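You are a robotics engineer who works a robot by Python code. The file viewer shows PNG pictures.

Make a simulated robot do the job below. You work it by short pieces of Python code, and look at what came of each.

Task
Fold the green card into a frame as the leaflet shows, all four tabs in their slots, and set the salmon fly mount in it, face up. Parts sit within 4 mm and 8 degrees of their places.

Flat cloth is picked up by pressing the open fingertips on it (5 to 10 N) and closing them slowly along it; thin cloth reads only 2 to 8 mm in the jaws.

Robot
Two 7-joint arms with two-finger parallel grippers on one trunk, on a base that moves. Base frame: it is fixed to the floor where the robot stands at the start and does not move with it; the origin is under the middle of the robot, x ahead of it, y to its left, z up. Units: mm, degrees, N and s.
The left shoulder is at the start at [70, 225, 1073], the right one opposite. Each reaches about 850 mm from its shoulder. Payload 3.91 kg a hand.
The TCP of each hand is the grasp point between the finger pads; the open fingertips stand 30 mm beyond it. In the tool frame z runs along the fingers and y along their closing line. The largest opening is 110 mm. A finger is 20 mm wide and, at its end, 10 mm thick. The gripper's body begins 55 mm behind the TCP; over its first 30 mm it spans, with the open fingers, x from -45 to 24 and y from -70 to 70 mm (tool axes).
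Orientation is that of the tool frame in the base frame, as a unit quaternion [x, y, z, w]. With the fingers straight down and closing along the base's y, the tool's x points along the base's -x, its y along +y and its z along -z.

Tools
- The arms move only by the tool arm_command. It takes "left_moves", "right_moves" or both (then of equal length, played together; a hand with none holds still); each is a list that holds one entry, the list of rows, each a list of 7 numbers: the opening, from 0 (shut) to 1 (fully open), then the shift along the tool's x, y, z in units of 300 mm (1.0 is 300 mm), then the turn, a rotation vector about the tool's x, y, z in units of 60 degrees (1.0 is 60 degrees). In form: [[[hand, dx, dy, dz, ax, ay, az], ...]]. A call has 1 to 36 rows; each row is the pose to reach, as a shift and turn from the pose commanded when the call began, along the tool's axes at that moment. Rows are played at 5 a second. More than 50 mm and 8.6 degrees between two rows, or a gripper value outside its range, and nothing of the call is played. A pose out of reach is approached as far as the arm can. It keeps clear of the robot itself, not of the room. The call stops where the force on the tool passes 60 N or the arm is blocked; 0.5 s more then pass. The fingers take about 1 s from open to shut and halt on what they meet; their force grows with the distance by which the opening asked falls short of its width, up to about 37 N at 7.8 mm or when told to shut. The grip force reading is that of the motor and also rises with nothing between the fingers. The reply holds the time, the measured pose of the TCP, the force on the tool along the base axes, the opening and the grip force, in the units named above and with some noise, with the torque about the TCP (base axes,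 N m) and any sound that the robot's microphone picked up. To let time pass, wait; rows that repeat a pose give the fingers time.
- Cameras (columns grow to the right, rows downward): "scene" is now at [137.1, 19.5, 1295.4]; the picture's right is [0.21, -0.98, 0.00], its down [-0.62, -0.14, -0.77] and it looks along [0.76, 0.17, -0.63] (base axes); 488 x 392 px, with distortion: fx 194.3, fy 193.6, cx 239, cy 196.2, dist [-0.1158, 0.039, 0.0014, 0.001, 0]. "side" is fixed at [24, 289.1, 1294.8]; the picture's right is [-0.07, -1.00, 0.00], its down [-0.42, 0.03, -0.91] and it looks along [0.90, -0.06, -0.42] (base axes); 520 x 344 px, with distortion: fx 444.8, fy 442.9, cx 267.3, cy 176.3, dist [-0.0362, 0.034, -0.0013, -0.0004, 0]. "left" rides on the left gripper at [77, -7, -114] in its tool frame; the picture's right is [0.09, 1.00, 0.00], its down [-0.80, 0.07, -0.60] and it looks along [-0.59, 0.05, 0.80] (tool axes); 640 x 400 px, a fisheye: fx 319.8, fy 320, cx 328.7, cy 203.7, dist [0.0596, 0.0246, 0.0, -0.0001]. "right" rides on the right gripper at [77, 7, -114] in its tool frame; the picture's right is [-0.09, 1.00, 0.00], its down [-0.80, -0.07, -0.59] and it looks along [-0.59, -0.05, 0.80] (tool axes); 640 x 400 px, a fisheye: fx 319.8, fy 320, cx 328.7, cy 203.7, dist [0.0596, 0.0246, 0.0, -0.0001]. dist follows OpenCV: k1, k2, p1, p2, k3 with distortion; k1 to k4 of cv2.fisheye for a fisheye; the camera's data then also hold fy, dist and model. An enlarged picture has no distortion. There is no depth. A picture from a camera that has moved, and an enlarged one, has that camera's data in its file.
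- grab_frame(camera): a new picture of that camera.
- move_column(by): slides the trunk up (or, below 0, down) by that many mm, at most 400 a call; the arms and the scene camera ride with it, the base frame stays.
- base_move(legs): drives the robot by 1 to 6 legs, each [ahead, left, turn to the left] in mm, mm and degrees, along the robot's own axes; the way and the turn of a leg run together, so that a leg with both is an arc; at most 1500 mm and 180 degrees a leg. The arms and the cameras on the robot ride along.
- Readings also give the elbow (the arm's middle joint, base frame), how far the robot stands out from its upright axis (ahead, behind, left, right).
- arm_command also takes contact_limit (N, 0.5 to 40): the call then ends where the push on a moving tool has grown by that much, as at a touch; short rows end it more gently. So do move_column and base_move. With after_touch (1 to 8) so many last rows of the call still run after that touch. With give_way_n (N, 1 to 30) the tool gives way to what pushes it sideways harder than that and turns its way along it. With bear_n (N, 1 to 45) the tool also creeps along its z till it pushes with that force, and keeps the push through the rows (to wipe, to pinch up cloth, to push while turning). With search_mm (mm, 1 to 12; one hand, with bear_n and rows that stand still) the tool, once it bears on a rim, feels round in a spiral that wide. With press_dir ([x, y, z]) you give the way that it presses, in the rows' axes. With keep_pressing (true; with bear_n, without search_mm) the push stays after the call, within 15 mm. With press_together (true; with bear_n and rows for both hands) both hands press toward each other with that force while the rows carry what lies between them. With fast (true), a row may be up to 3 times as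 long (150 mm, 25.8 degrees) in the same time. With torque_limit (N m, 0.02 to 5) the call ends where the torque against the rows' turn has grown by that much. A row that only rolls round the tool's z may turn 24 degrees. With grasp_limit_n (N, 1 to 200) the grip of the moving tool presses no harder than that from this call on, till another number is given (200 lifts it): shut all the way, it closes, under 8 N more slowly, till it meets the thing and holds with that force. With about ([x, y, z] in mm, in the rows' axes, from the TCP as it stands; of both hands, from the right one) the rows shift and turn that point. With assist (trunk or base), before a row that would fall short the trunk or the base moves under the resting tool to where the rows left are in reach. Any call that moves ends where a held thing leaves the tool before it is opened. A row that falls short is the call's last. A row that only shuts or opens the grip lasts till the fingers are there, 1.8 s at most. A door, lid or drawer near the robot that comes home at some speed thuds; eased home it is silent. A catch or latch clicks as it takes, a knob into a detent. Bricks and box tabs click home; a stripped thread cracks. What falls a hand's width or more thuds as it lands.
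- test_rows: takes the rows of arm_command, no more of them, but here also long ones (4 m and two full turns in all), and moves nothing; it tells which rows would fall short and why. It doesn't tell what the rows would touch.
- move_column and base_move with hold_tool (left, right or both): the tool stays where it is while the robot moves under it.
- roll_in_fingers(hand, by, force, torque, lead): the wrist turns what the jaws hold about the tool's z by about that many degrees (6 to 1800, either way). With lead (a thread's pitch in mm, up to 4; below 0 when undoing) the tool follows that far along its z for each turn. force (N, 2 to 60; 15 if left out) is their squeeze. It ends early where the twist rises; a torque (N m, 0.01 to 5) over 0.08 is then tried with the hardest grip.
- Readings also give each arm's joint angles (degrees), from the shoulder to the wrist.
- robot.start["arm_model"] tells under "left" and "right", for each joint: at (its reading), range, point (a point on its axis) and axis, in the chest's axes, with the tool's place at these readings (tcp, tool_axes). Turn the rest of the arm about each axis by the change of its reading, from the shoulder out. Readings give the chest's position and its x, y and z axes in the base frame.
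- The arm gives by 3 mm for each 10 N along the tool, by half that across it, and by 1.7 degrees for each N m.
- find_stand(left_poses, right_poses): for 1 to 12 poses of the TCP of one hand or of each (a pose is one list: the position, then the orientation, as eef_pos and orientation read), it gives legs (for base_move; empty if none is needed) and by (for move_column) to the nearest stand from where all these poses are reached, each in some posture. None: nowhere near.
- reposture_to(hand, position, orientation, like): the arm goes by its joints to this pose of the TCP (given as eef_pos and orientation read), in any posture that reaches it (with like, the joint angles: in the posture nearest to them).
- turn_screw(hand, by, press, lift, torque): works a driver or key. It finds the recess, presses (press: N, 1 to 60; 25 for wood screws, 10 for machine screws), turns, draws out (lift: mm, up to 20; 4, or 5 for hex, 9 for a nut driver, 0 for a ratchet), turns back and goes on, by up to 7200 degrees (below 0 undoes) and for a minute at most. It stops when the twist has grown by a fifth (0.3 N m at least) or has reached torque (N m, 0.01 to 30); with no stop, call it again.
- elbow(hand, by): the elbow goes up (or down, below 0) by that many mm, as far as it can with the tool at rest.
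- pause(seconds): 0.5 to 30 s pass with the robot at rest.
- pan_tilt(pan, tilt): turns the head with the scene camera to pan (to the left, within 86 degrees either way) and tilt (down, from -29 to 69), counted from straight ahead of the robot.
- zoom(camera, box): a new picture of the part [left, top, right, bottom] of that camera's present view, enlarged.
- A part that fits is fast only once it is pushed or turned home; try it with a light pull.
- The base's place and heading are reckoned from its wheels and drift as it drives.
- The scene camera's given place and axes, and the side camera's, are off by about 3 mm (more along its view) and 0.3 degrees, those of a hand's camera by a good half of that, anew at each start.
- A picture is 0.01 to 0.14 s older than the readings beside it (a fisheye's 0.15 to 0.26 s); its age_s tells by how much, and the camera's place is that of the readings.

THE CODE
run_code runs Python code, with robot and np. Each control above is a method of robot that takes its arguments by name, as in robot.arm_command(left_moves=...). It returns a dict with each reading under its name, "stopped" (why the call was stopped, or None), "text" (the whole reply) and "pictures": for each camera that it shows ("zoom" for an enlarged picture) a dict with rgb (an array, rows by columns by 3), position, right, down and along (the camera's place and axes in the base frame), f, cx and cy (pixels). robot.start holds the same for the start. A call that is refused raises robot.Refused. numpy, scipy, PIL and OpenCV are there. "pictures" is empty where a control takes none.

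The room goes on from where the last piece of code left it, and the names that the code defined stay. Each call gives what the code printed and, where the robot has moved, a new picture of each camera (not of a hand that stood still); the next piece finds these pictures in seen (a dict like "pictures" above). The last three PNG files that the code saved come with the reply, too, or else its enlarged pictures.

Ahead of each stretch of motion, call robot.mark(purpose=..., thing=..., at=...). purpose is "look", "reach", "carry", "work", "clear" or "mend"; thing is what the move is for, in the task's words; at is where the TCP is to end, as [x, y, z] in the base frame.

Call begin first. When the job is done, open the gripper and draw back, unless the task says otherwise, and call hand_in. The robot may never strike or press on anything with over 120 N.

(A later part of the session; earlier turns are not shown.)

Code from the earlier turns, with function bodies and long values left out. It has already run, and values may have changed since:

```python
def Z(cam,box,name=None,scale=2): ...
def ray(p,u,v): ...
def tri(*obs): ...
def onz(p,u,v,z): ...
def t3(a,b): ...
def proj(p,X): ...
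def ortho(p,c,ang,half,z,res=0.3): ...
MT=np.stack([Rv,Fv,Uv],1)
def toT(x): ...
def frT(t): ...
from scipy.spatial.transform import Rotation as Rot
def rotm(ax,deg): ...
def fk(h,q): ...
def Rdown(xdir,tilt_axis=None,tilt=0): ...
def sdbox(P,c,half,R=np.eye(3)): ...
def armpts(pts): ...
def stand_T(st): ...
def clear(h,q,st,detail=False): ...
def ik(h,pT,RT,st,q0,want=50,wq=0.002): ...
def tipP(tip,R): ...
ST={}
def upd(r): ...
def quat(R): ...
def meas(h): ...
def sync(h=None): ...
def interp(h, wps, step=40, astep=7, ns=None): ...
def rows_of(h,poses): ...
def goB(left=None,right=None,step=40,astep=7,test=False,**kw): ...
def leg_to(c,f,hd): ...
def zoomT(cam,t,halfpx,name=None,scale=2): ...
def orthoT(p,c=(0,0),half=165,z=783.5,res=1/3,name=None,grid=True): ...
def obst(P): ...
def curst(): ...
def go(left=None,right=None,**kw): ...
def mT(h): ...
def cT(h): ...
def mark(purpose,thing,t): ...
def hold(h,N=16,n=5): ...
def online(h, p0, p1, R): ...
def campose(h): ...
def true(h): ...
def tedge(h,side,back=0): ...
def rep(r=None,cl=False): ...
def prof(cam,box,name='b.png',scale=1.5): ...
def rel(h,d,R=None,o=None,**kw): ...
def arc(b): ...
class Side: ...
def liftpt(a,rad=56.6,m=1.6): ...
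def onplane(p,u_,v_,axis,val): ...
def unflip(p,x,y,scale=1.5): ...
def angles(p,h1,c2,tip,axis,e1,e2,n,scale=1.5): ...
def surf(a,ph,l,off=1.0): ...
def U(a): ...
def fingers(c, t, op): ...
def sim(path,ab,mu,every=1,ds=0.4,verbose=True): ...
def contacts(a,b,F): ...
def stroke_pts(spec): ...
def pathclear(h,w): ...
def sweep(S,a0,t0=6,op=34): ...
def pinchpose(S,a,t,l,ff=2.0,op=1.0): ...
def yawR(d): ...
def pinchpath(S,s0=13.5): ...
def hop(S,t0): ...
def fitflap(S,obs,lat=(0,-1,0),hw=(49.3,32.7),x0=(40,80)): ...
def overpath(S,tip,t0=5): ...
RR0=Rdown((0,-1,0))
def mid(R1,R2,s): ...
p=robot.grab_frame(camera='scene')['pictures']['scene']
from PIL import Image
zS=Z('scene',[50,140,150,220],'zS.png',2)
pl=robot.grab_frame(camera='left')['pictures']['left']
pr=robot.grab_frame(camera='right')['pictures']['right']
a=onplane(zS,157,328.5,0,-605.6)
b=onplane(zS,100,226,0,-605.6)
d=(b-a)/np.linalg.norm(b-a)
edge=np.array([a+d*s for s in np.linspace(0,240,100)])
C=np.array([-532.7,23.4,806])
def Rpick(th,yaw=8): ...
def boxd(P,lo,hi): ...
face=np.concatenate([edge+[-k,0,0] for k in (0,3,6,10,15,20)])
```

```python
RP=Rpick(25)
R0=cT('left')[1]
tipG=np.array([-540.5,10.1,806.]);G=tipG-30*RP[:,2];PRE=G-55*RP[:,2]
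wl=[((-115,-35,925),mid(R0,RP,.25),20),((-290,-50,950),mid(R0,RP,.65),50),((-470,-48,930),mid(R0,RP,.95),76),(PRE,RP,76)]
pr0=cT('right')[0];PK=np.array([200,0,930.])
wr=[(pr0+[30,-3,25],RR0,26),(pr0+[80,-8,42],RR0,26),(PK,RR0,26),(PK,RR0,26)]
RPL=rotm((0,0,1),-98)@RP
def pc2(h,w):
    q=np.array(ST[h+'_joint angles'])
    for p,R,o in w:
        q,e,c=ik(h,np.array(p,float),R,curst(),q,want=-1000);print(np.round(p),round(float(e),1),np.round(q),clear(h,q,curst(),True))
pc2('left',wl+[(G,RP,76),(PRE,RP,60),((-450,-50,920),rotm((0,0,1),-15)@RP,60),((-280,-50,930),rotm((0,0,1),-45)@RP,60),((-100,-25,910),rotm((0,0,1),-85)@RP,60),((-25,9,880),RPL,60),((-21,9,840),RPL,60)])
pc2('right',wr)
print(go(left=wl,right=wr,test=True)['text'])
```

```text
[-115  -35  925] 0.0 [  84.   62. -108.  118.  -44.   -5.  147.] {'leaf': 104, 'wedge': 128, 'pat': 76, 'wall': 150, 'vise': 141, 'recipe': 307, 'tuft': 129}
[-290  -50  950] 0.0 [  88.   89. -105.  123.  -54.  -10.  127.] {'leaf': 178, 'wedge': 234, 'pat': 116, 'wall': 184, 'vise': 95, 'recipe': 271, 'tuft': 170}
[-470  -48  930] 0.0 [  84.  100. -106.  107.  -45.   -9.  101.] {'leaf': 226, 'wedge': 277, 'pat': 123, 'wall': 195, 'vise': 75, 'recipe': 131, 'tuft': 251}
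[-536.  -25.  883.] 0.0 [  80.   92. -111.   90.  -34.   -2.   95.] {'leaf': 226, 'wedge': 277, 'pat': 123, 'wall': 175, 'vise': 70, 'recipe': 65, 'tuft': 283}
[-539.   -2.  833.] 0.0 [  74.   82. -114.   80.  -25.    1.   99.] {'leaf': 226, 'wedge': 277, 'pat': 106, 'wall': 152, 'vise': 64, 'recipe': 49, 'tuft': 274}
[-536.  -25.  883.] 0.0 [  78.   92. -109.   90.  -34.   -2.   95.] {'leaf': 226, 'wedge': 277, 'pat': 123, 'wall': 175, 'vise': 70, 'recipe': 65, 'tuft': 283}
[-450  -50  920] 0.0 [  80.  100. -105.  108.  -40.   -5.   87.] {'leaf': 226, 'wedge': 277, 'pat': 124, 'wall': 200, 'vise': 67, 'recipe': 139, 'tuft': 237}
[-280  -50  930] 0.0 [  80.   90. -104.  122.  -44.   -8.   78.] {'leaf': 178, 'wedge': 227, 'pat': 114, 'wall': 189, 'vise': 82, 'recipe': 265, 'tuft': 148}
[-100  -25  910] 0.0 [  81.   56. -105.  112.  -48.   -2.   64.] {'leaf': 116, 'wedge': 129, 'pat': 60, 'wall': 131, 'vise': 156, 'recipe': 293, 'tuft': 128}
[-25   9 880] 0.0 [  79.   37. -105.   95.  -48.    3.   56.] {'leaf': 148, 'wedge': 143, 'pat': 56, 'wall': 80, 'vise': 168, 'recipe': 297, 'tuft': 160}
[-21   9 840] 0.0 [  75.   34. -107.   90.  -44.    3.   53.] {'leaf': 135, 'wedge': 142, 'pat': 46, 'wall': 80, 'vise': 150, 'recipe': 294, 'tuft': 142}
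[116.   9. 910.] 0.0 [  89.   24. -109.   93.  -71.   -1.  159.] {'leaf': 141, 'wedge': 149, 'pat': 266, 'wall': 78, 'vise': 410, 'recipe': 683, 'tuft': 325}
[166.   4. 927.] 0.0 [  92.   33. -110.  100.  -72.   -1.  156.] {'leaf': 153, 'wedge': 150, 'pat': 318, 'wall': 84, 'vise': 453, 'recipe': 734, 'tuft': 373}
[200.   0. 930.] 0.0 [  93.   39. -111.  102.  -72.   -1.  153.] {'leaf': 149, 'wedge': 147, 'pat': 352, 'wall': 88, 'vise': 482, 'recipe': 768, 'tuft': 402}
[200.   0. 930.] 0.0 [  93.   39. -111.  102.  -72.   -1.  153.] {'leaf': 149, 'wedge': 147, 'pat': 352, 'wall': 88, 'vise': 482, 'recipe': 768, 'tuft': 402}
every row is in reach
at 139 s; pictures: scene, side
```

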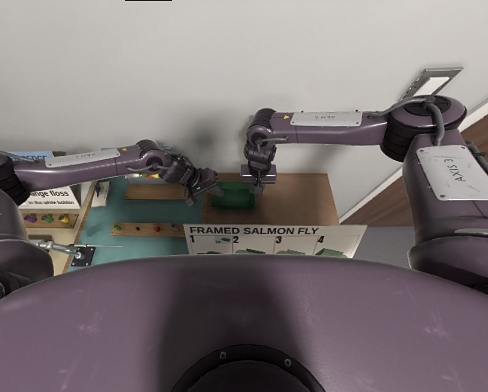

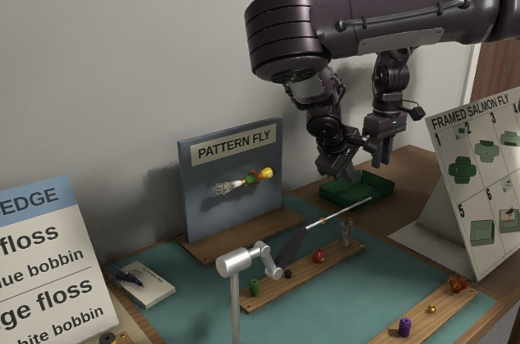

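```python
mark('reach','salmon fly mount',G)
r=go(left=wl,right=wr,step=35)
rep(r,True)
pl=robot.grab_frame(camera='left')['pictures']['left'];Image.fromarray(pl['rgb']).resize((1280,800),Image.LANCZOS).save('l.png')
_=orthoT(pl,(-560,10),110,814,1/4,'o.png')
```

```text
t 144.1 []
  left tcp [-536.   -25.6  879.3] err [-0.4 -0.1 -3.7] rot [ 0.2 -0.4  0.1] F [0.2 0.1 0.4] Fm None open 76.2 grip 0.0
      [84.2, 92.8, -114.9, 90.5, -34.2, -2.2, 95.1] {'leaf': 225, 'wedge': 276, 'pat': 124, 'wall': 176, 'vise': 69, 'recipe': 66, 'tuft': 284}
  right tcp [200.7  -1.4 930.6] err [ 0.7 -1.4  0.6] rot [ 0.1 -0.2 -0. ] F [-0.1  0.2  0.7] Fm None open 25.9 grip 0.0
      [94.6, 39.2, -111.4, 103.4, -71.2, -1.2, 153.6] {'leaf': 146, 'wedge': 146, 'pat': 352, 'wall': 91, 'vise': 481, 'recipe': 768, 'tuft': 402}
at 144 s; pictures: scene, right, left, side, l.png, o.png
```

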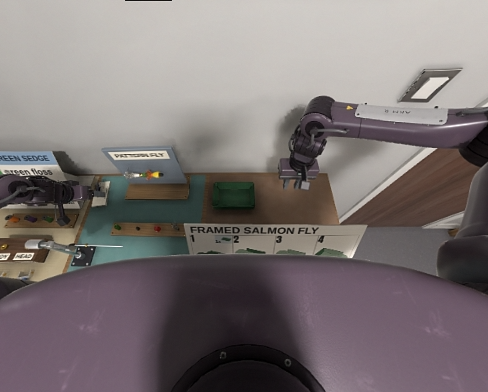

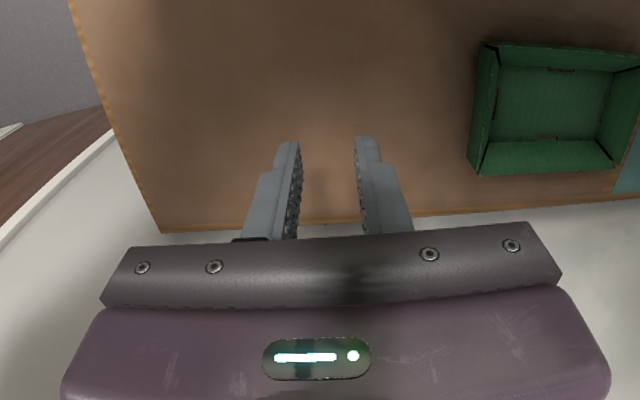

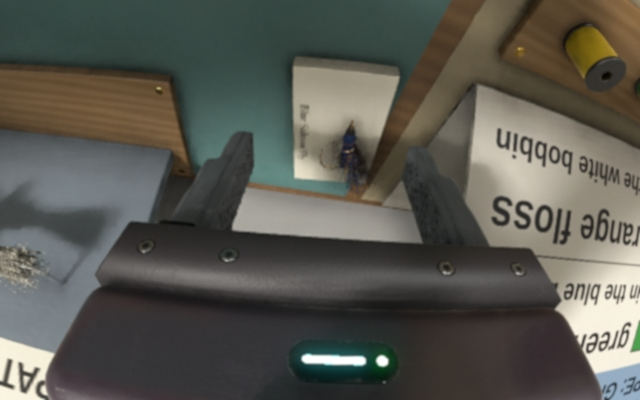

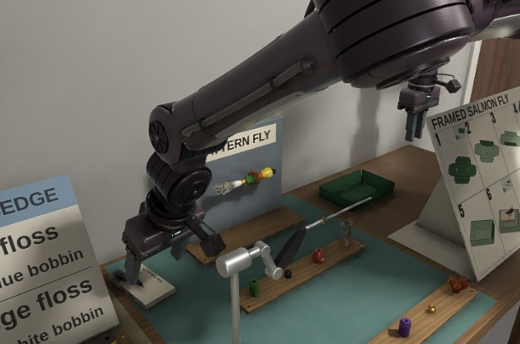

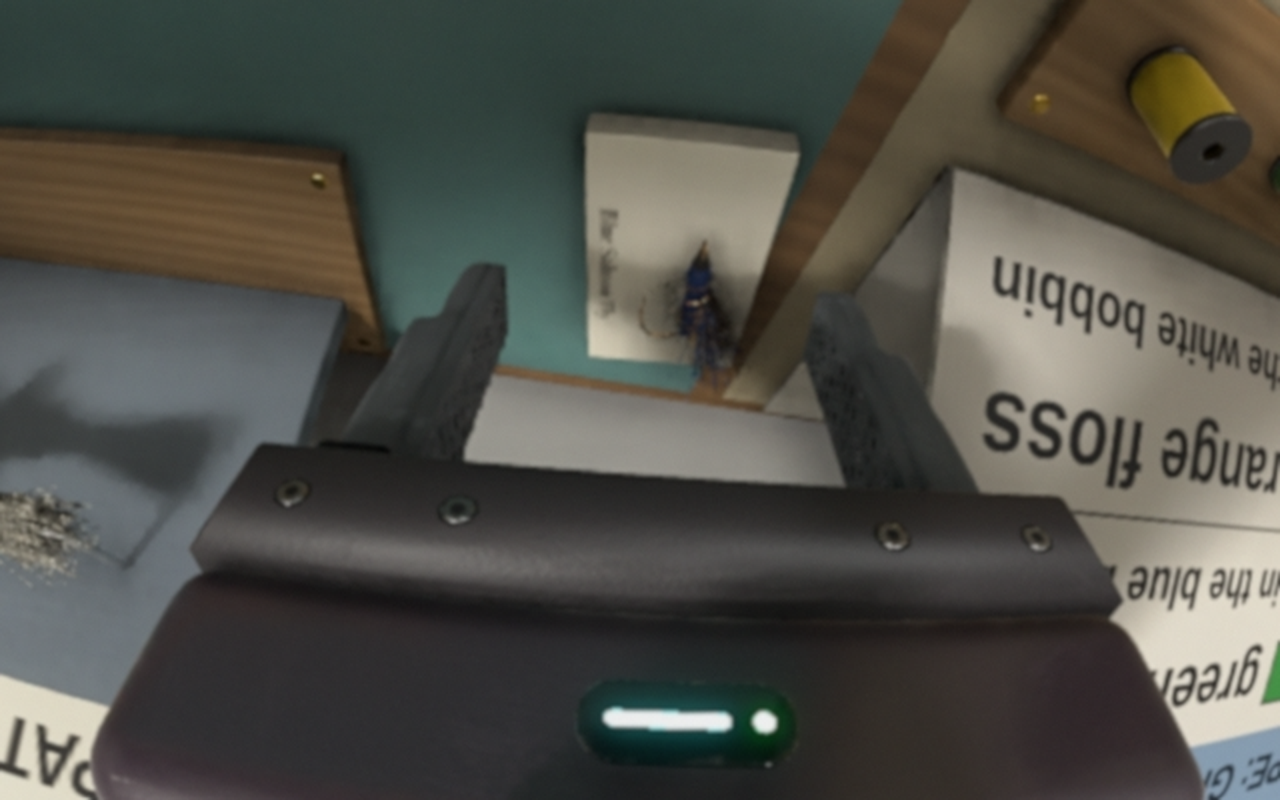

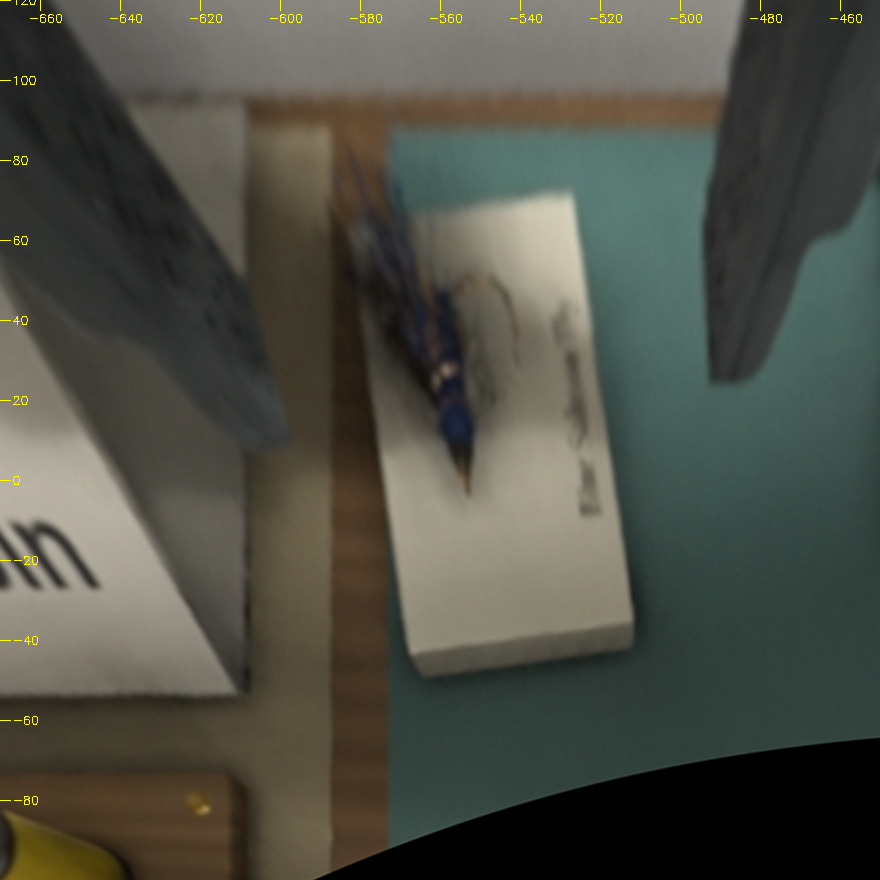

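```python
ps=[robot.grab_frame(camera='left') for i in range(6)]
print(ps[0].keys())
cam=np.array([toT(np.array(p['pictures']['left']['position'])) for p in ps]);pcL,RcL=cT('left')
print(cam.mean(0),cam.std(0),pcL+RcL@[77,-7,-114])
zl=Z('left',[240,40,496,200],'zl.png',2)
zs=zoomT('side',(-540,10,810),60,'zs.png',2)
zc=zoomT('scene',(-545,10,820),35,'zc.png',2)
```

```text
dict_keys(['stopped', 'text', 'taken', 'pictures'])
[-512.5 -142.1  951.4] [0. 0. 0.] [-512.2 -141.3  953.8]
at 144 s; pictures: zl.png, zs.png, zc.png
```

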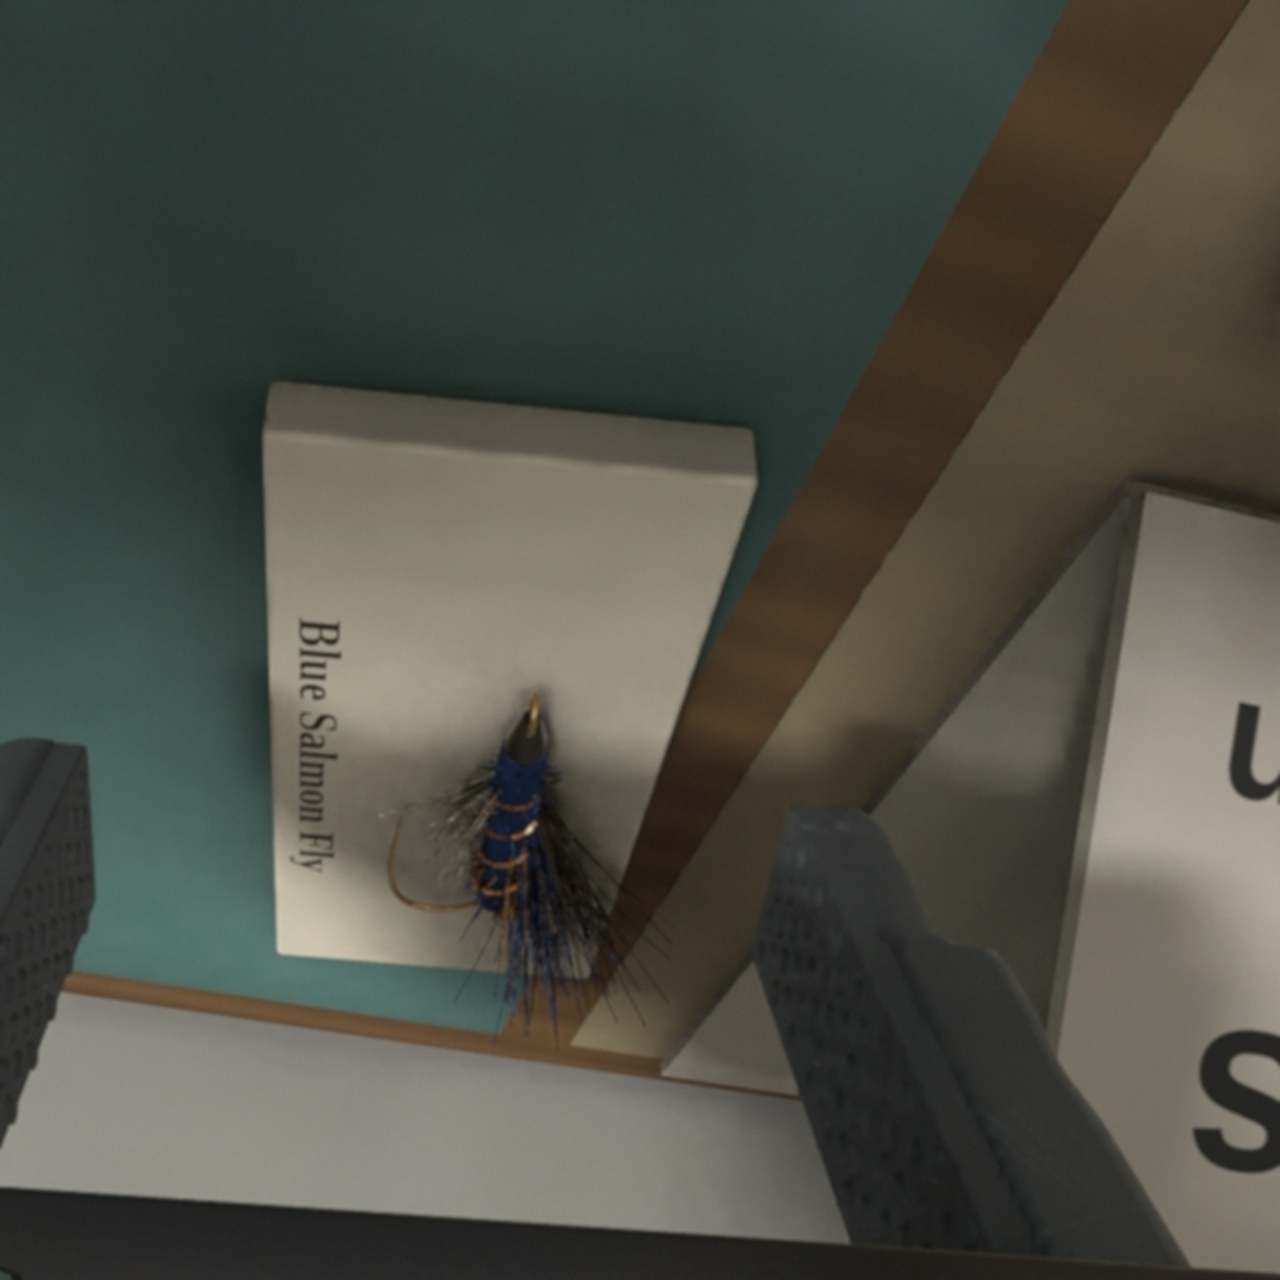

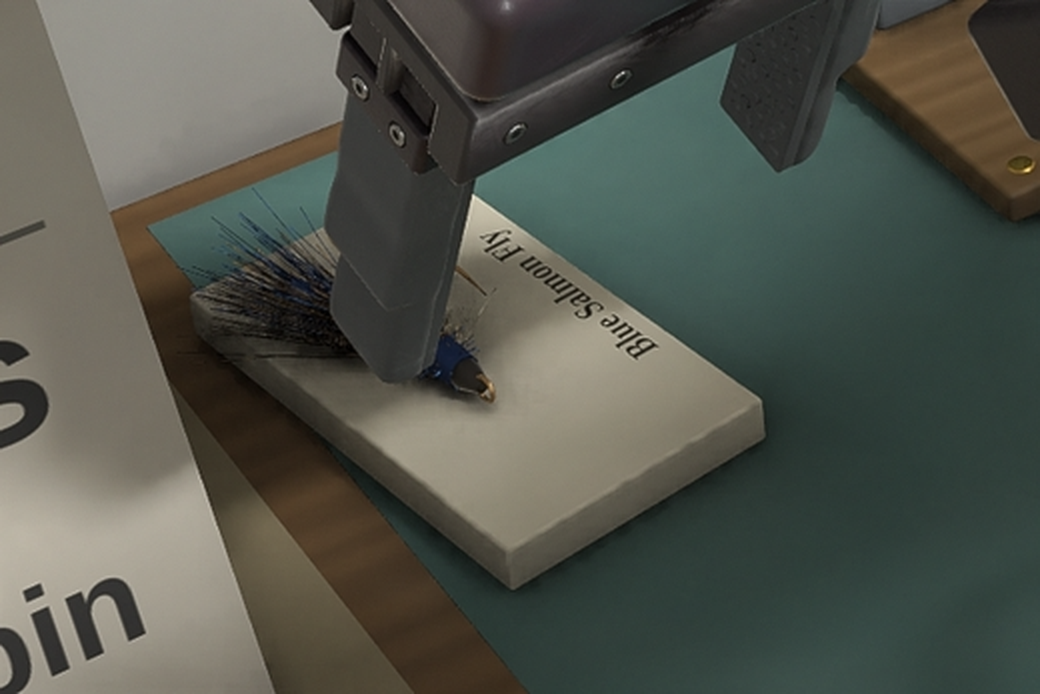

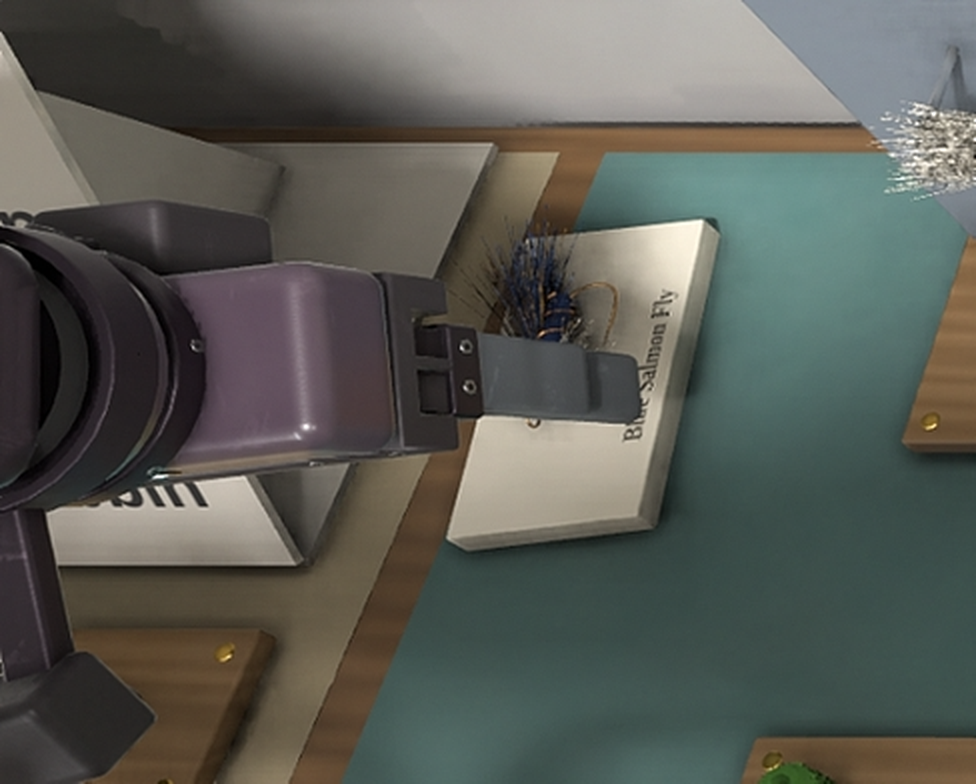

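```python
pts={'NR':(263,430),'NL':(757,480),'FR':(278,953),'FL':(590,978)}
for z in (809,811,812.5,814):
    P={k:onplane(zl,u/2-.25,v/2-.25,2,z) for k,(u,v) in pts.items()}
    c=(P['NL']+P['FR'])/2;a=P['FR']-P['NR'];b=P['NR']-P['NL'];a2=P['FL']-P['NL']
    nb=onplane(zl,135,190.5,1,P['NR'][1])
    print(z,c,np.linalg.norm(a).round(1),np.linalg.norm(b).round(1),np.degrees(np.arctan2(-a[0],a[1])).round(2),np.degrees(np.arctan2(-a2[0],a2[1])).round(2),np.degrees(np.arctan2(b[1],b[0])).round(2),'bottom',nb, 'board',onplane(zl,1130/2,482/2,2,z-10))
# scene + side, relative to mount
Ps={k:onplane(zc,u/2,v/2,2,809.4) for k,(u,v) in {'NL':(447,540),'NR':(639,517),'FR':(704,219)}.items()}
print(Ps,np.linalg.norm(Ps['NL']-Ps['NR']),np.linalg.norm(Ps['FR']-Ps['NR']))
Pd={k:onplane(zs,u/2,v/2,2,809.4) for k,(u,v) in {'NL':(511,551),'NR':(762,400),'FL':(191,293)}.items()}
print(Pd,np.linalg.norm(Pd['NL']-Pd['NR']),np.linalg.norm(Pd['FL']-Pd['NL']), onplane(zs,513/2,590/2,1,Pd['NL'][1]))
def rayT(p,u,v):
    o,d=ray(p,u,v);d=d@MT;return toT(o),d/np.linalg.norm(d)
def tri2(rs):
    A=sum(np.eye(3)-np.outer(d,d) for o,d in rs);b=sum((np.eye(3)-np.outer(d,d))@o for o,d in rs);X=np.linalg.solve(A,b)
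    return X,[np.linalg.norm(np.cross(X-o,d)).round(1) for o,d in rs]
o1,d1=rayT(zc,640/2,421/2);o2,d2=rayT(zs,781/2,173/2)
P={k:onplane(zl,u/2-.25,v/2-.25,2,811) for k,(u,v) in pts.items()}
o3,d3=rayT(zl,86/2,745/2)
print('right finger inner near corner rel NR',tri2([(o1-Ps['NR'],d1),(o2-Pd['NR'],d2)]),tri2([(o3-P['NR'],d3),(o2-Pd['NR'],d2)]))
print('cmd corner',pcL+RcL@[10,-38,30],RcL)
```

```text
809 [-549.3   20.2  809. ] 112.2 58.7 8.34 8.49 7.93 bottom [-512.2  -31.2  800.2] board [-619.6  -43.6  799. ]
811 [-548.8   17.9  811. ] 110.6 57.9 8.34 8.49 7.93 bottom [-512.2  -32.8  802.3] board [-618.2  -44.9  801. ]
812.5 [-548.4   16.2  812.5] 109.4 57.3 8.34 8.49 7.93 bottom [-512.2  -34.   803.9] board [-617.1  -45.8  802.5]
814 [-548.    14.5  814. ] 108.3 56.7 8.34 8.49 7.93 bottom [-512.2  -35.1  805.5] board [-616.1  -46.8  804. ]
{'NL': array([-554.9,  -35.7,  809.4]), 'NR': array([-497.7,  -27.6,  809.4]), 'FR': array([-513.9,   83. ,  809.4])} 57.71024355655502 111.73411858374742
{'NL': array([-568.4,  -41.2,  809.4]), 'NR': array([-511.1,  -32.8,  809.4]), 'FL': array([-584.3,   71.8,  809.4])} 57.885420867755975 114.11454850210137 [-569.1  -41.2  800.5]
right finger inner near corner rel NR (array([17.5, 16. , 36.3]), [np.float64(1.0), np.float64(1.0)]) (array([13.2,  8.4, 43.3]), [np.float64(0.1), np.float64(0.1)])
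cmd corner [-498.4  -16.6  851.6] [[ 0.1 -1.  -0.1]
 [-0.9 -0.1  0.4]
 [-0.4  0.  -0.9]]
at 144 s; pictures: none, as the robot has not moved
```

```python
CR=np.array([[0.09,1.0,0],[-0.80,0.07,-0.60],[-0.59,0.05,0.80]]).T
U,S_,Vt=np.linalg.svd(CR);CR=U@Vt
def toolframe(p):
    A=np.stack([np.array(p[k])@MT for k in('right','down','along')],1);R=A@CR.T;return toT(np.array(p['position']))-R@[77,-7,-114],R
pt,Rt=toolframe(ps[0]['pictures']['left']);print(pt,np.degrees(Rot.from_matrix(Rt@RcL.T).as_rotvec()))
Rt=RcL;pt=cam.mean(0)-Rt@[77,-7,-114]
def ontool(p,u,v,ax,val,pt,Rt):
    o,d=rayT(p,u,v);o=(o-pt)@Rt;d=d@Rt;return o+d*(val-o[ax])/d[ax]
for uv in [(86,745),(790,808)]: print(ontool(zl,uv[0]/2-.25,uv[1]/2-.25,2,30,pt,Rt))
for uv in [(95,890),(755,948)]: print(ontool(zl,uv[0]/2-.25,uv[1]/2-.25,2,30,pt,Rt))
print((np.array([-549.2,19.6,809.5])-pt)@Rt)
```

```text
[-536.1  -26.5  880.4] [-0.1 -0.2  0.2]
[ 10.7 -38.6  30. ]
[10.6 40.1 30. ]
[ -7.4 -38.4  30. ]
[-8.  40.4 30. ]
[-12.8   6.8  84.4]
at 144 s; pictures: none, as the robot has not moved
```

```python
RP=Rpick(25,8.3)
tipG=np.array([-546.2,8.3,808.6]);G=tipG-30*RP[:,2]
mark('reach','salmon fly mount',G)
r=go(left=[(G-22*RP[:,2],RP,72),(G,RP,72)],step=12,contact_limit=4)
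rep(r,True)
zl=Z('left',[200,0,520,200],'zl.png',1.6)
zs=zoomT('side',(-550,10,810),45,'zs.png',2)
zc=zoomT('scene',(-545,10,820),35,'zc.png',2)
```

```text
t 146.8 []
  left tcp [-544.5   -4.1  833.6] err [-0.2  0.1 -2.1] rot [ 0.2 -0.  -0.2] F [-0.3 -0.4 -0.5] Fm None open 73.5 grip 0.0
      [77.8, 83.0, -118.1, 80.1, -25.0, 1.1, 98.6] {'leaf': 225, 'wedge': 276, 'pat': 111, 'wall': 154, 'vise': 65, 'recipe': 45, 'tuft': 281}
  right tcp [200.7  -1.1 930.2] err [ 0.7 -1.1  0.2] rot [ 0.1 -0.2 -0. ] F [-0.8  0.4 -1. ] Fm None open 25.9 grip 0.1
      [94.5, 39.2, -111.4, 103.4, -71.2, -1.2, 153.6] {'leaf': 146, 'wedge': 146, 'pat': 352, 'wall': 91, 'vise': 481, 'recipe': 768, 'tuft': 402}
at 147 s; pictures: scene, left, side, zl.png, zs.png, zc.png
```

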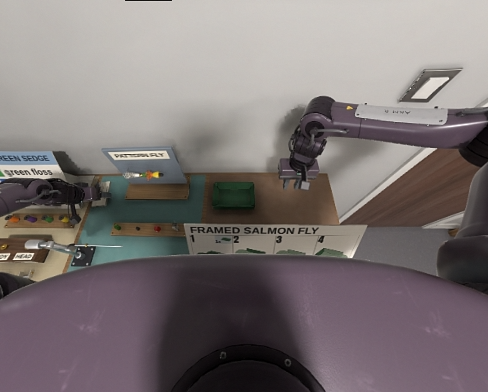

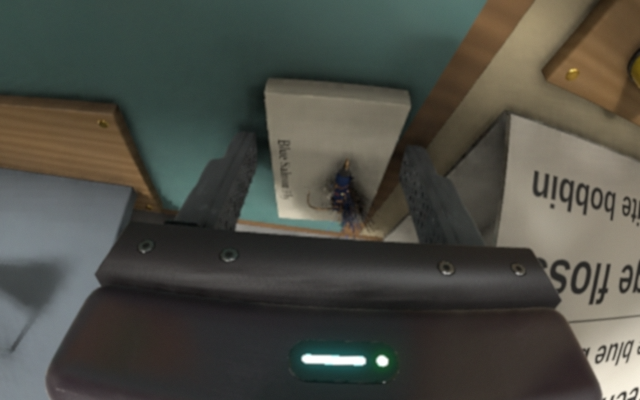

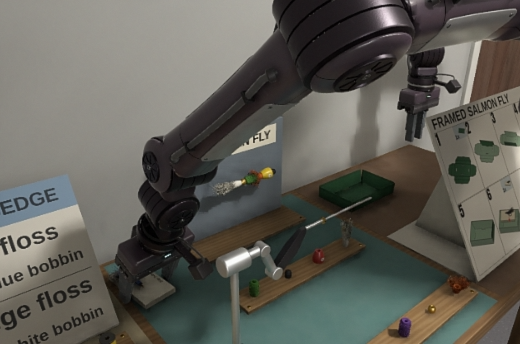

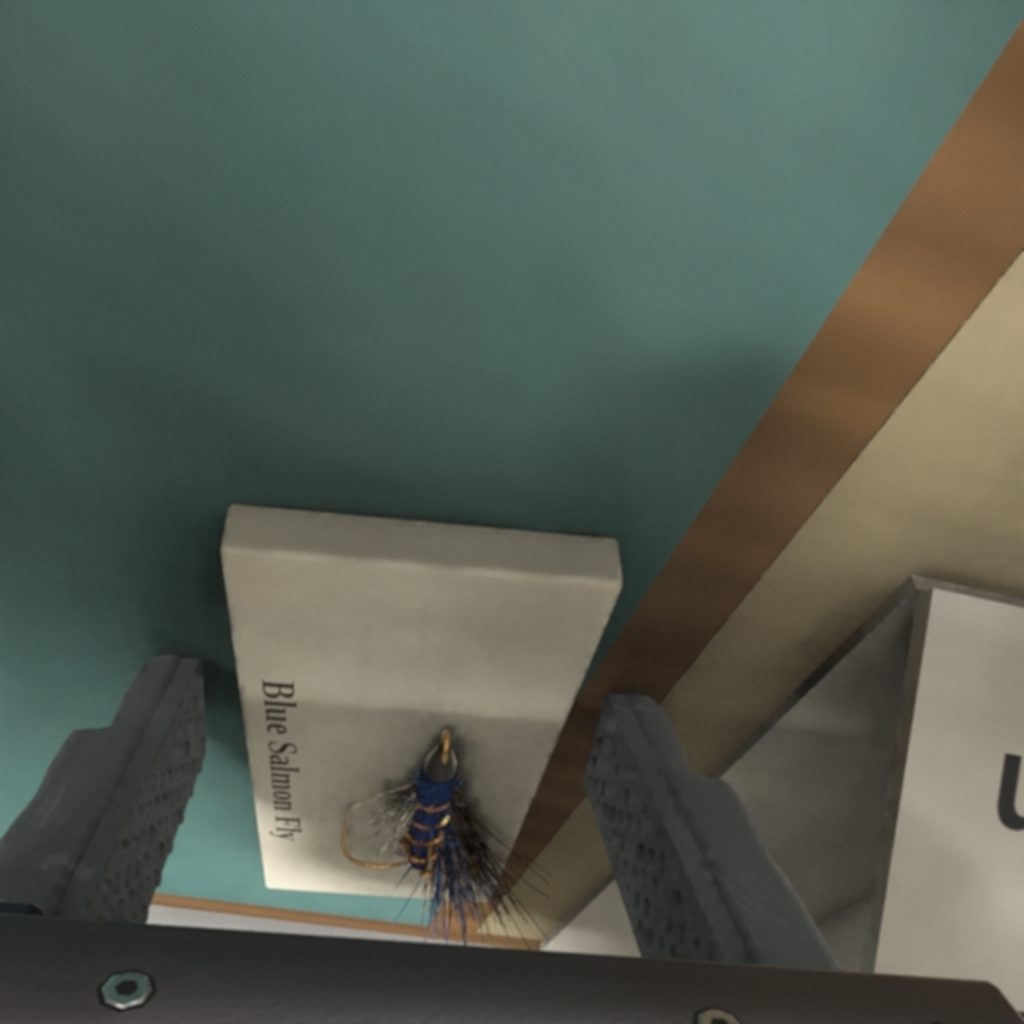

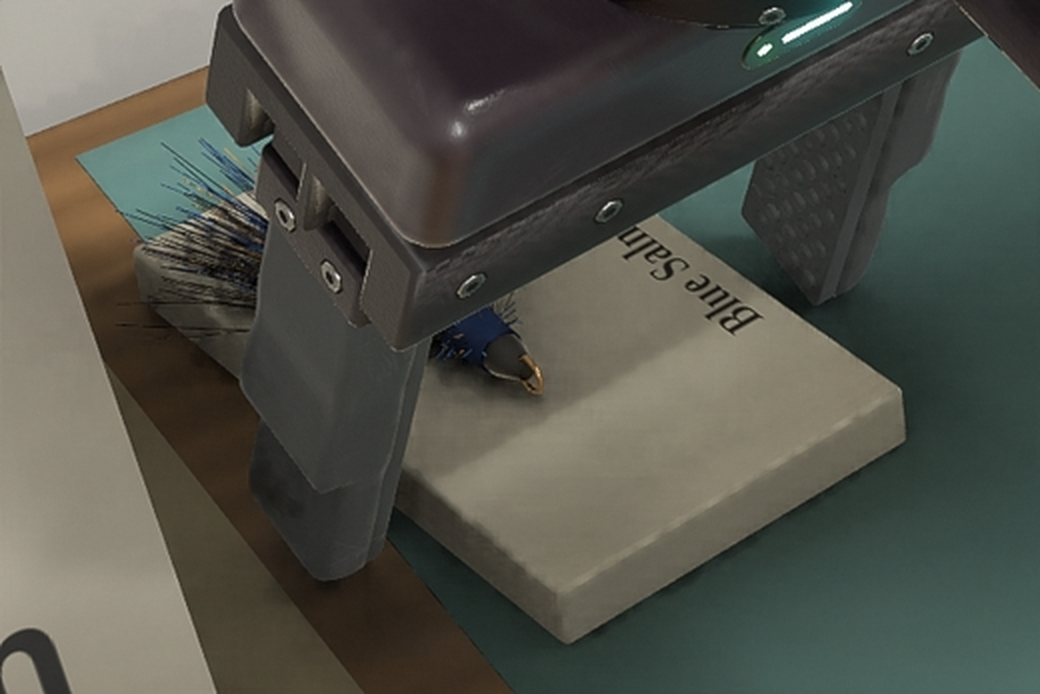

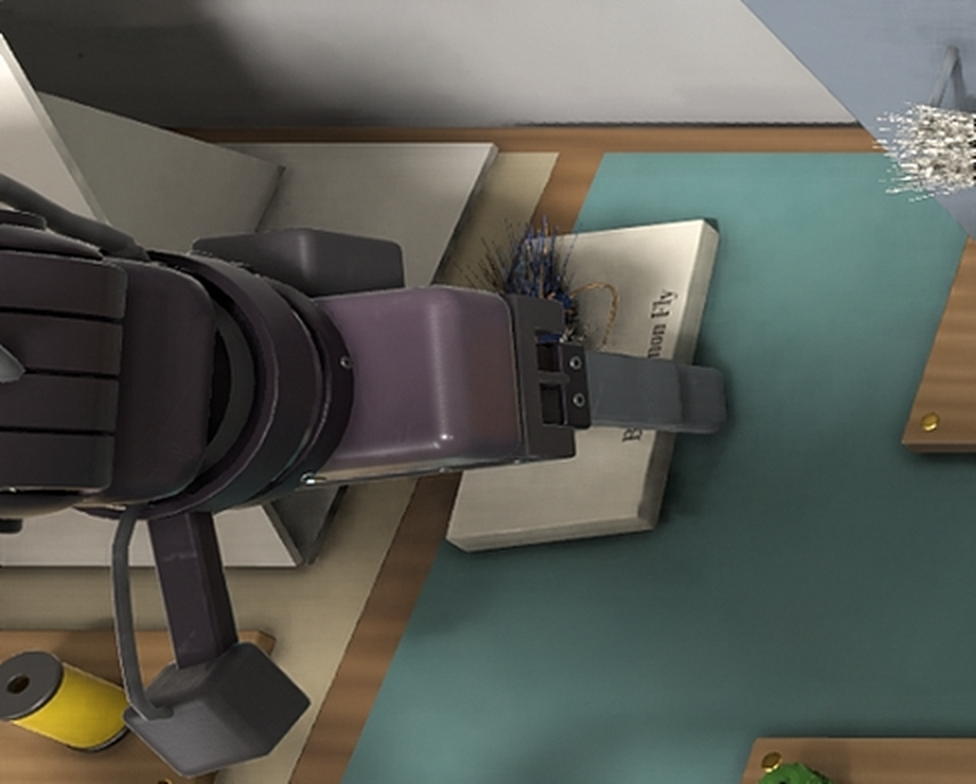

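```python
Pd={k:onplane(zs,u/2,v/2,2,809.4) for k,(u,v) in {'NL':(565,591),'NR':(901,389),'FL':(135,250)}.items()}
Rm=rotm((0,0,1),8.3)
print((Pd['NL']-Pd['NR'])@Rm,(Pd['FL']-Pd['NR'])@Rm)
for gap in (7,8,9): print(gap,ontool(zs,819/2,305/2,0,gap,Pd['NR'],Rm),ontool(zs,742/2,218/2,0,gap,Pd['NR'],Rm))
print('thick',ontool(zs,569/2,644/2,1,0,Pd['NL'],Rm))
pts={'NR':(221,547),'NL':(623,584),'FR':(267,887)}
for z in (808,809,810,811):
    P={k:onplane(zl,u/1.6-.2,v/1.6-.2,2,z) for k,(u,v) in pts.items()}
    o3,d3=rayT(zl,201/1.6,659/1.6);o2,d2=rayT(zs,819/2,305/2)
    X,e=tri2([(o3-P['NR'],d3),(o2-Pd['NR'],d2)])
    print(z,(P['NL']+P['FR'])/2,(P['NL']-P['NR'])@Rm,(P['FR']-P['NR'])@Rm,X@Rm,e)
```

```text
[-57.7  -0.    0. ] [-57.8 113.    0. ]
7 [ 7.  29.9 -4.7] [ 7.  48.2  2.2]
8 [ 8.  31.5 -6.1] [ 8.  49.8  0.8]
9 [ 9.  33.  -7.5] [ 9.  51.4 -0.6]
thick [-0.6 -0.  -9.1]
808 [-549.8   24.1  808. ] [-60.7   0.4   0. ] [ -0.2 115.5   0. ] [ 7.4 30.6 -4.9] [np.float64(0.3), np.float64(0.3)]
809 [-549.5   22.6  809. ] [-60.    0.4   0. ] [ -0.2 114.3   0. ] [ 7.4 30.6 -5. ] [np.float64(0.2), np.float64(0.2)]
810 [-549.2   21.1  810. ] [-59.4   0.4   0. ] [ -0.2 113.1   0. ] [ 7.3 30.5 -5. ] [np.float64(0.2), np.float64(0.2)]
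811 [-548.9   19.6  811. ] [-58.8   0.4   0. ] [ -0.2 111.9   0. ] [ 7.3 30.4 -5.1] [np.float64(0.1), np.float64(0.1)]
at 147 s; pictures: none, as the robot has not moved
```

```python
G2=G+Rm@[0,7,0]+[0,0,-0.4]
mark('reach','salmon fly mount',G2)
r=go(left=[(G2,RP,68),(G2,RP,0)],grasp_limit_n=14)
rep(r)
zl0=Z('left',[200,0,520,200],'zl.png',1.6)
zs=zoomT('side',(-550,10,810),45,'zs.png',2)
```

```text
t 149.0 []
  left tcp [-546.     1.6  830.6] err [-0.6 -1.1 -4.8] rot [ 0.2  0.  -0.2] F [ 0.3 -0.7 -0.2] Fm None open 58.5 grip 11.1
  right tcp [200.8  -1.2 930.2] err [ 0.8 -1.2  0.2] rot [ 0.1 -0.2 -0. ] F [-0.7  0.1 -0.5] Fm None open 25.9 grip 0.0
at 149 s; pictures: scene, left, side, zl.png, zs.png
```

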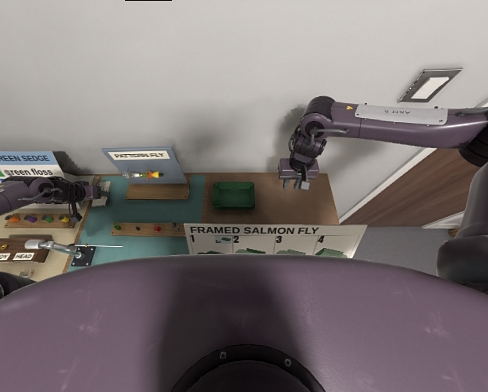

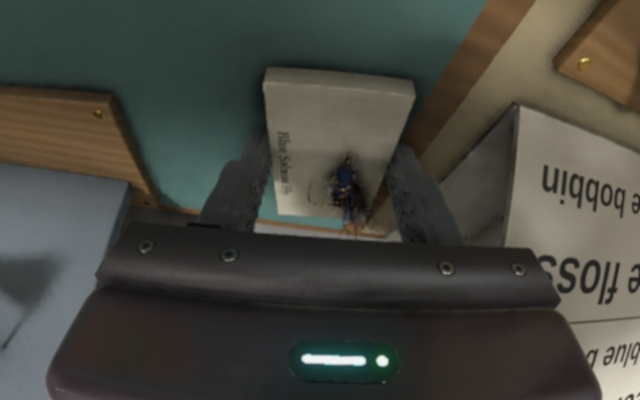

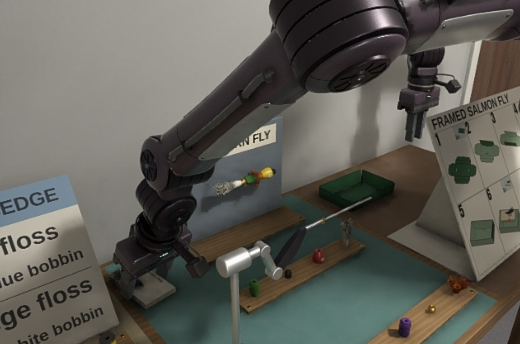

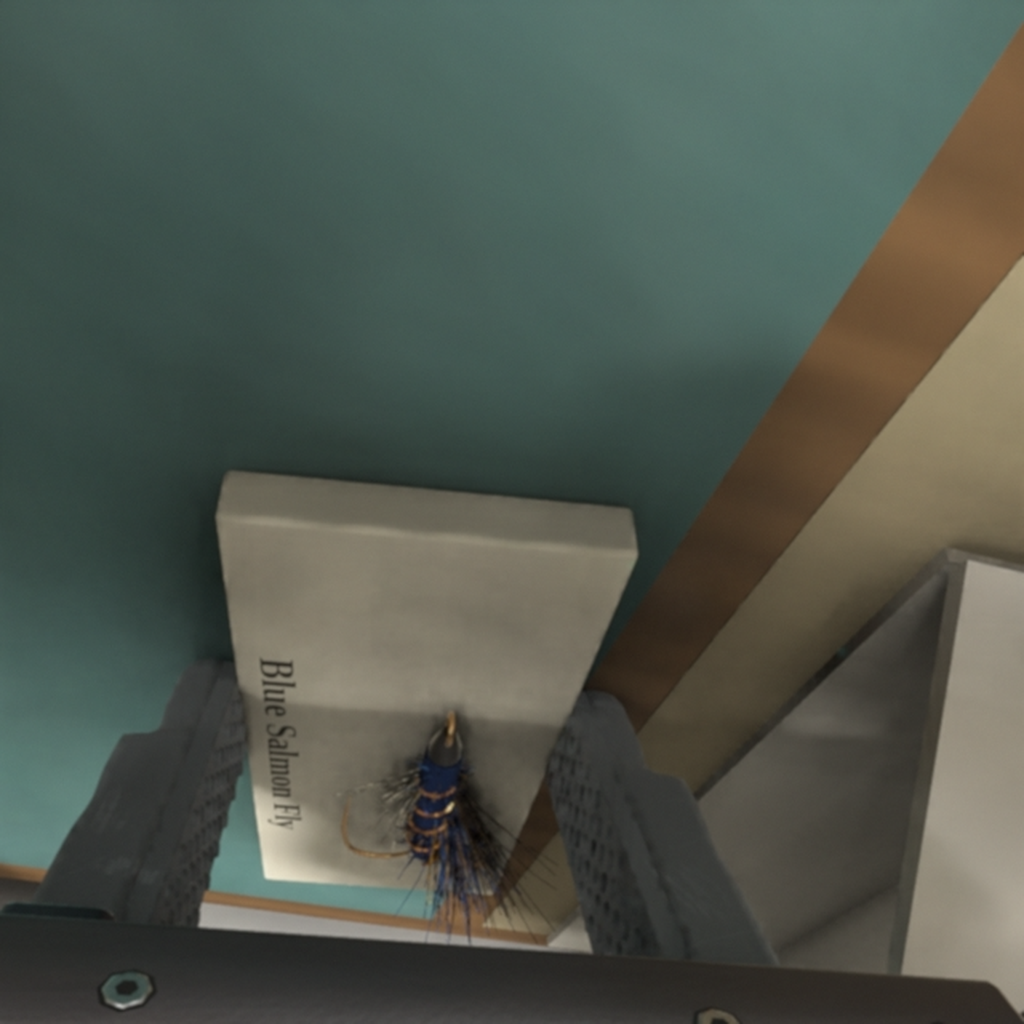

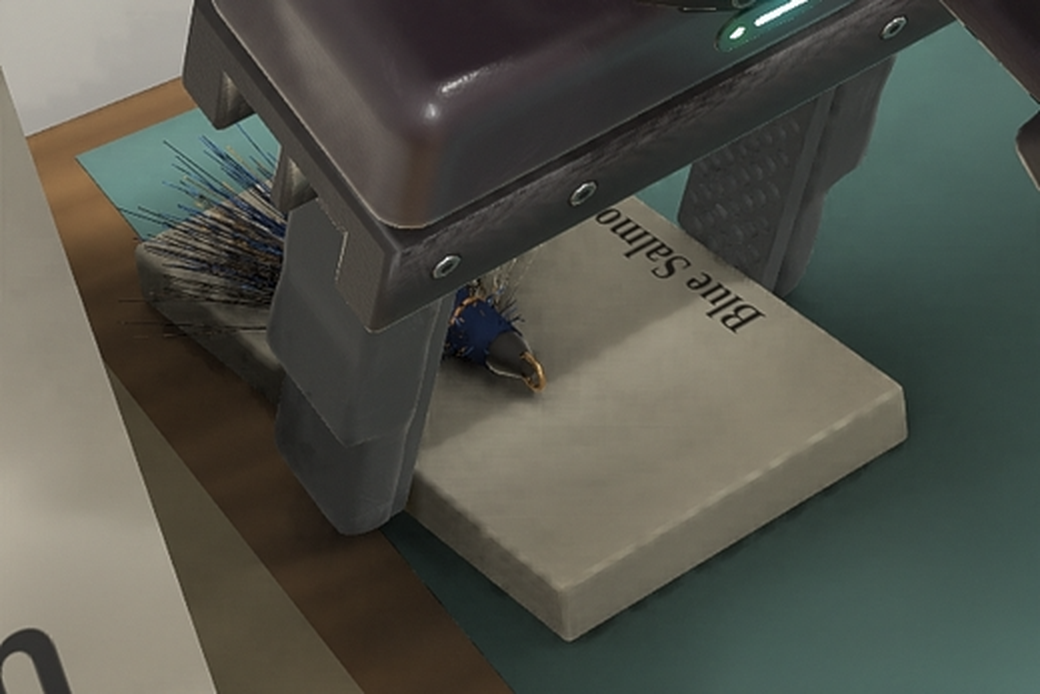

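```python
Yz=lambda d:rotm((0,0,1),d)@RP
RPL=Yz(-8.3-90)
wl=[(G2+[2,-10,25],RP,0),((-525,-35,885),Yz(-5),0),((-465,-55,897),Yz(-25),0),((-330,-58,902),Yz(-60),0),((-170,-50,902),Yz(-85),0),((-70,-22,897),Yz(-95),0),((-28,3,885),RPL,0),((-18.5,9.5,866),RPL,0)]
pc2('left',wl)
t=go(left=wl,step=32,test=True)['text'];print(t)
if 'every row' in t:
    mark('carry','salmon fly mount',(-18.5,9.5,838))
    r=go(left=wl,step=32);rep(r,True)
    zl=Z('left',[190,0,510,200],'zl.png',1.6)
    zr=Z('right',[420,30,640,190],'zr.png',1.6)
    zc=zoomT('scene',(0,10,820),32,'zc.png',2)
```

```text
[-543.   -7.  860.] 0.0 [  80.   86. -116.   83.  -30.    0.   97.] {'leaf': 225, 'wedge': 276, 'pat': 112, 'wall': 157, 'vise': 77, 'recipe': 48, 'tuft': 285}
[-525  -35  885] 0.0 [  82.   94. -113.   93.  -34.   -1.   91.] {'leaf': 225, 'wedge': 276, 'pat': 129, 'wall': 185, 'vise': 61, 'recipe': 76, 'tuft': 278}
[-465  -55  897] 0.0 [  82.   99. -111.  102.  -37.    2.   74.] {'leaf': 225, 'wedge': 276, 'pat': 130, 'wall': 203, 'vise': 53, 'recipe': 119, 'tuft': 246}
[-330  -58  902] 0.0 [  82.   91. -110.  111.  -44.    5.   55.] {'leaf': 225, 'wedge': 276, 'pat': 108, 'wall': 186, 'vise': 76, 'recipe': 198, 'tuft': 163}
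[-170  -50  902] 0.0 [  82.   69. -109.  115.  -46.    1.   55.] {'leaf': 132, 'wedge': 158, 'pat': 78, 'wall': 156, 'vise': 114, 'recipe': 292, 'tuft': 106}
[-70 -22 897] 0.0 [  81.   48. -107.  107.  -48.    1.   58.] {'leaf': 122, 'wedge': 123, 'pat': 58, 'wall': 116, 'vise': 161, 'recipe': 290, 'tuft': 132}
[-28   3 885] 0.0 [  80.   38. -106.   97.  -48.    3.   57.] {'leaf': 146, 'wedge': 138, 'pat': 58, 'wall': 86, 'vise': 171, 'recipe': 297, 'tuft': 158}
[-18.  10. 866.] 0.0 [  78.   35. -107.   93.  -46.    3.   56.] {'leaf': 142, 'wedge': 142, 'pat': 58, 'wall': 79, 'vise': 164, 'recipe': 299, 'tuft': 156}
every row is in reach
t 154.9 []
  left tcp [-18.5   9.8 863.8] err [-0.   0.3 -2.2] rot [-0.1 -0.1 -0.1] F [-0.   0.3 -0.6] Fm None open 58.5 grip 10.8
      [81.1, 34.9, -110.4, 94.4, -43.7, 3.9, 57.5] {'leaf': 143, 'wedge': 142, 'pat': 60, 'wall': 80, 'vise': 172, 'recipe': 305, 'tuft': 158}
  right tcp [201.6  -1.7 930.4] err [ 1.6 -1.7  0.4] rot [ 0.1 -0.3 -0. ] F [-1.   0.5  0.1] Fm None open 25.9 grip 0.0
      [94.7, 39.2, -111.3, 103.6, -71.4, -1.2, 153.8] {'leaf': 147, 'wedge': 147, 'pat': 354, 'wall': 90, 'vise': 483, 'recipe': 770, 'tuft': 404}
at 155 s; pictures: scene, left, side, zl.png, zr.png, zc.png
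```

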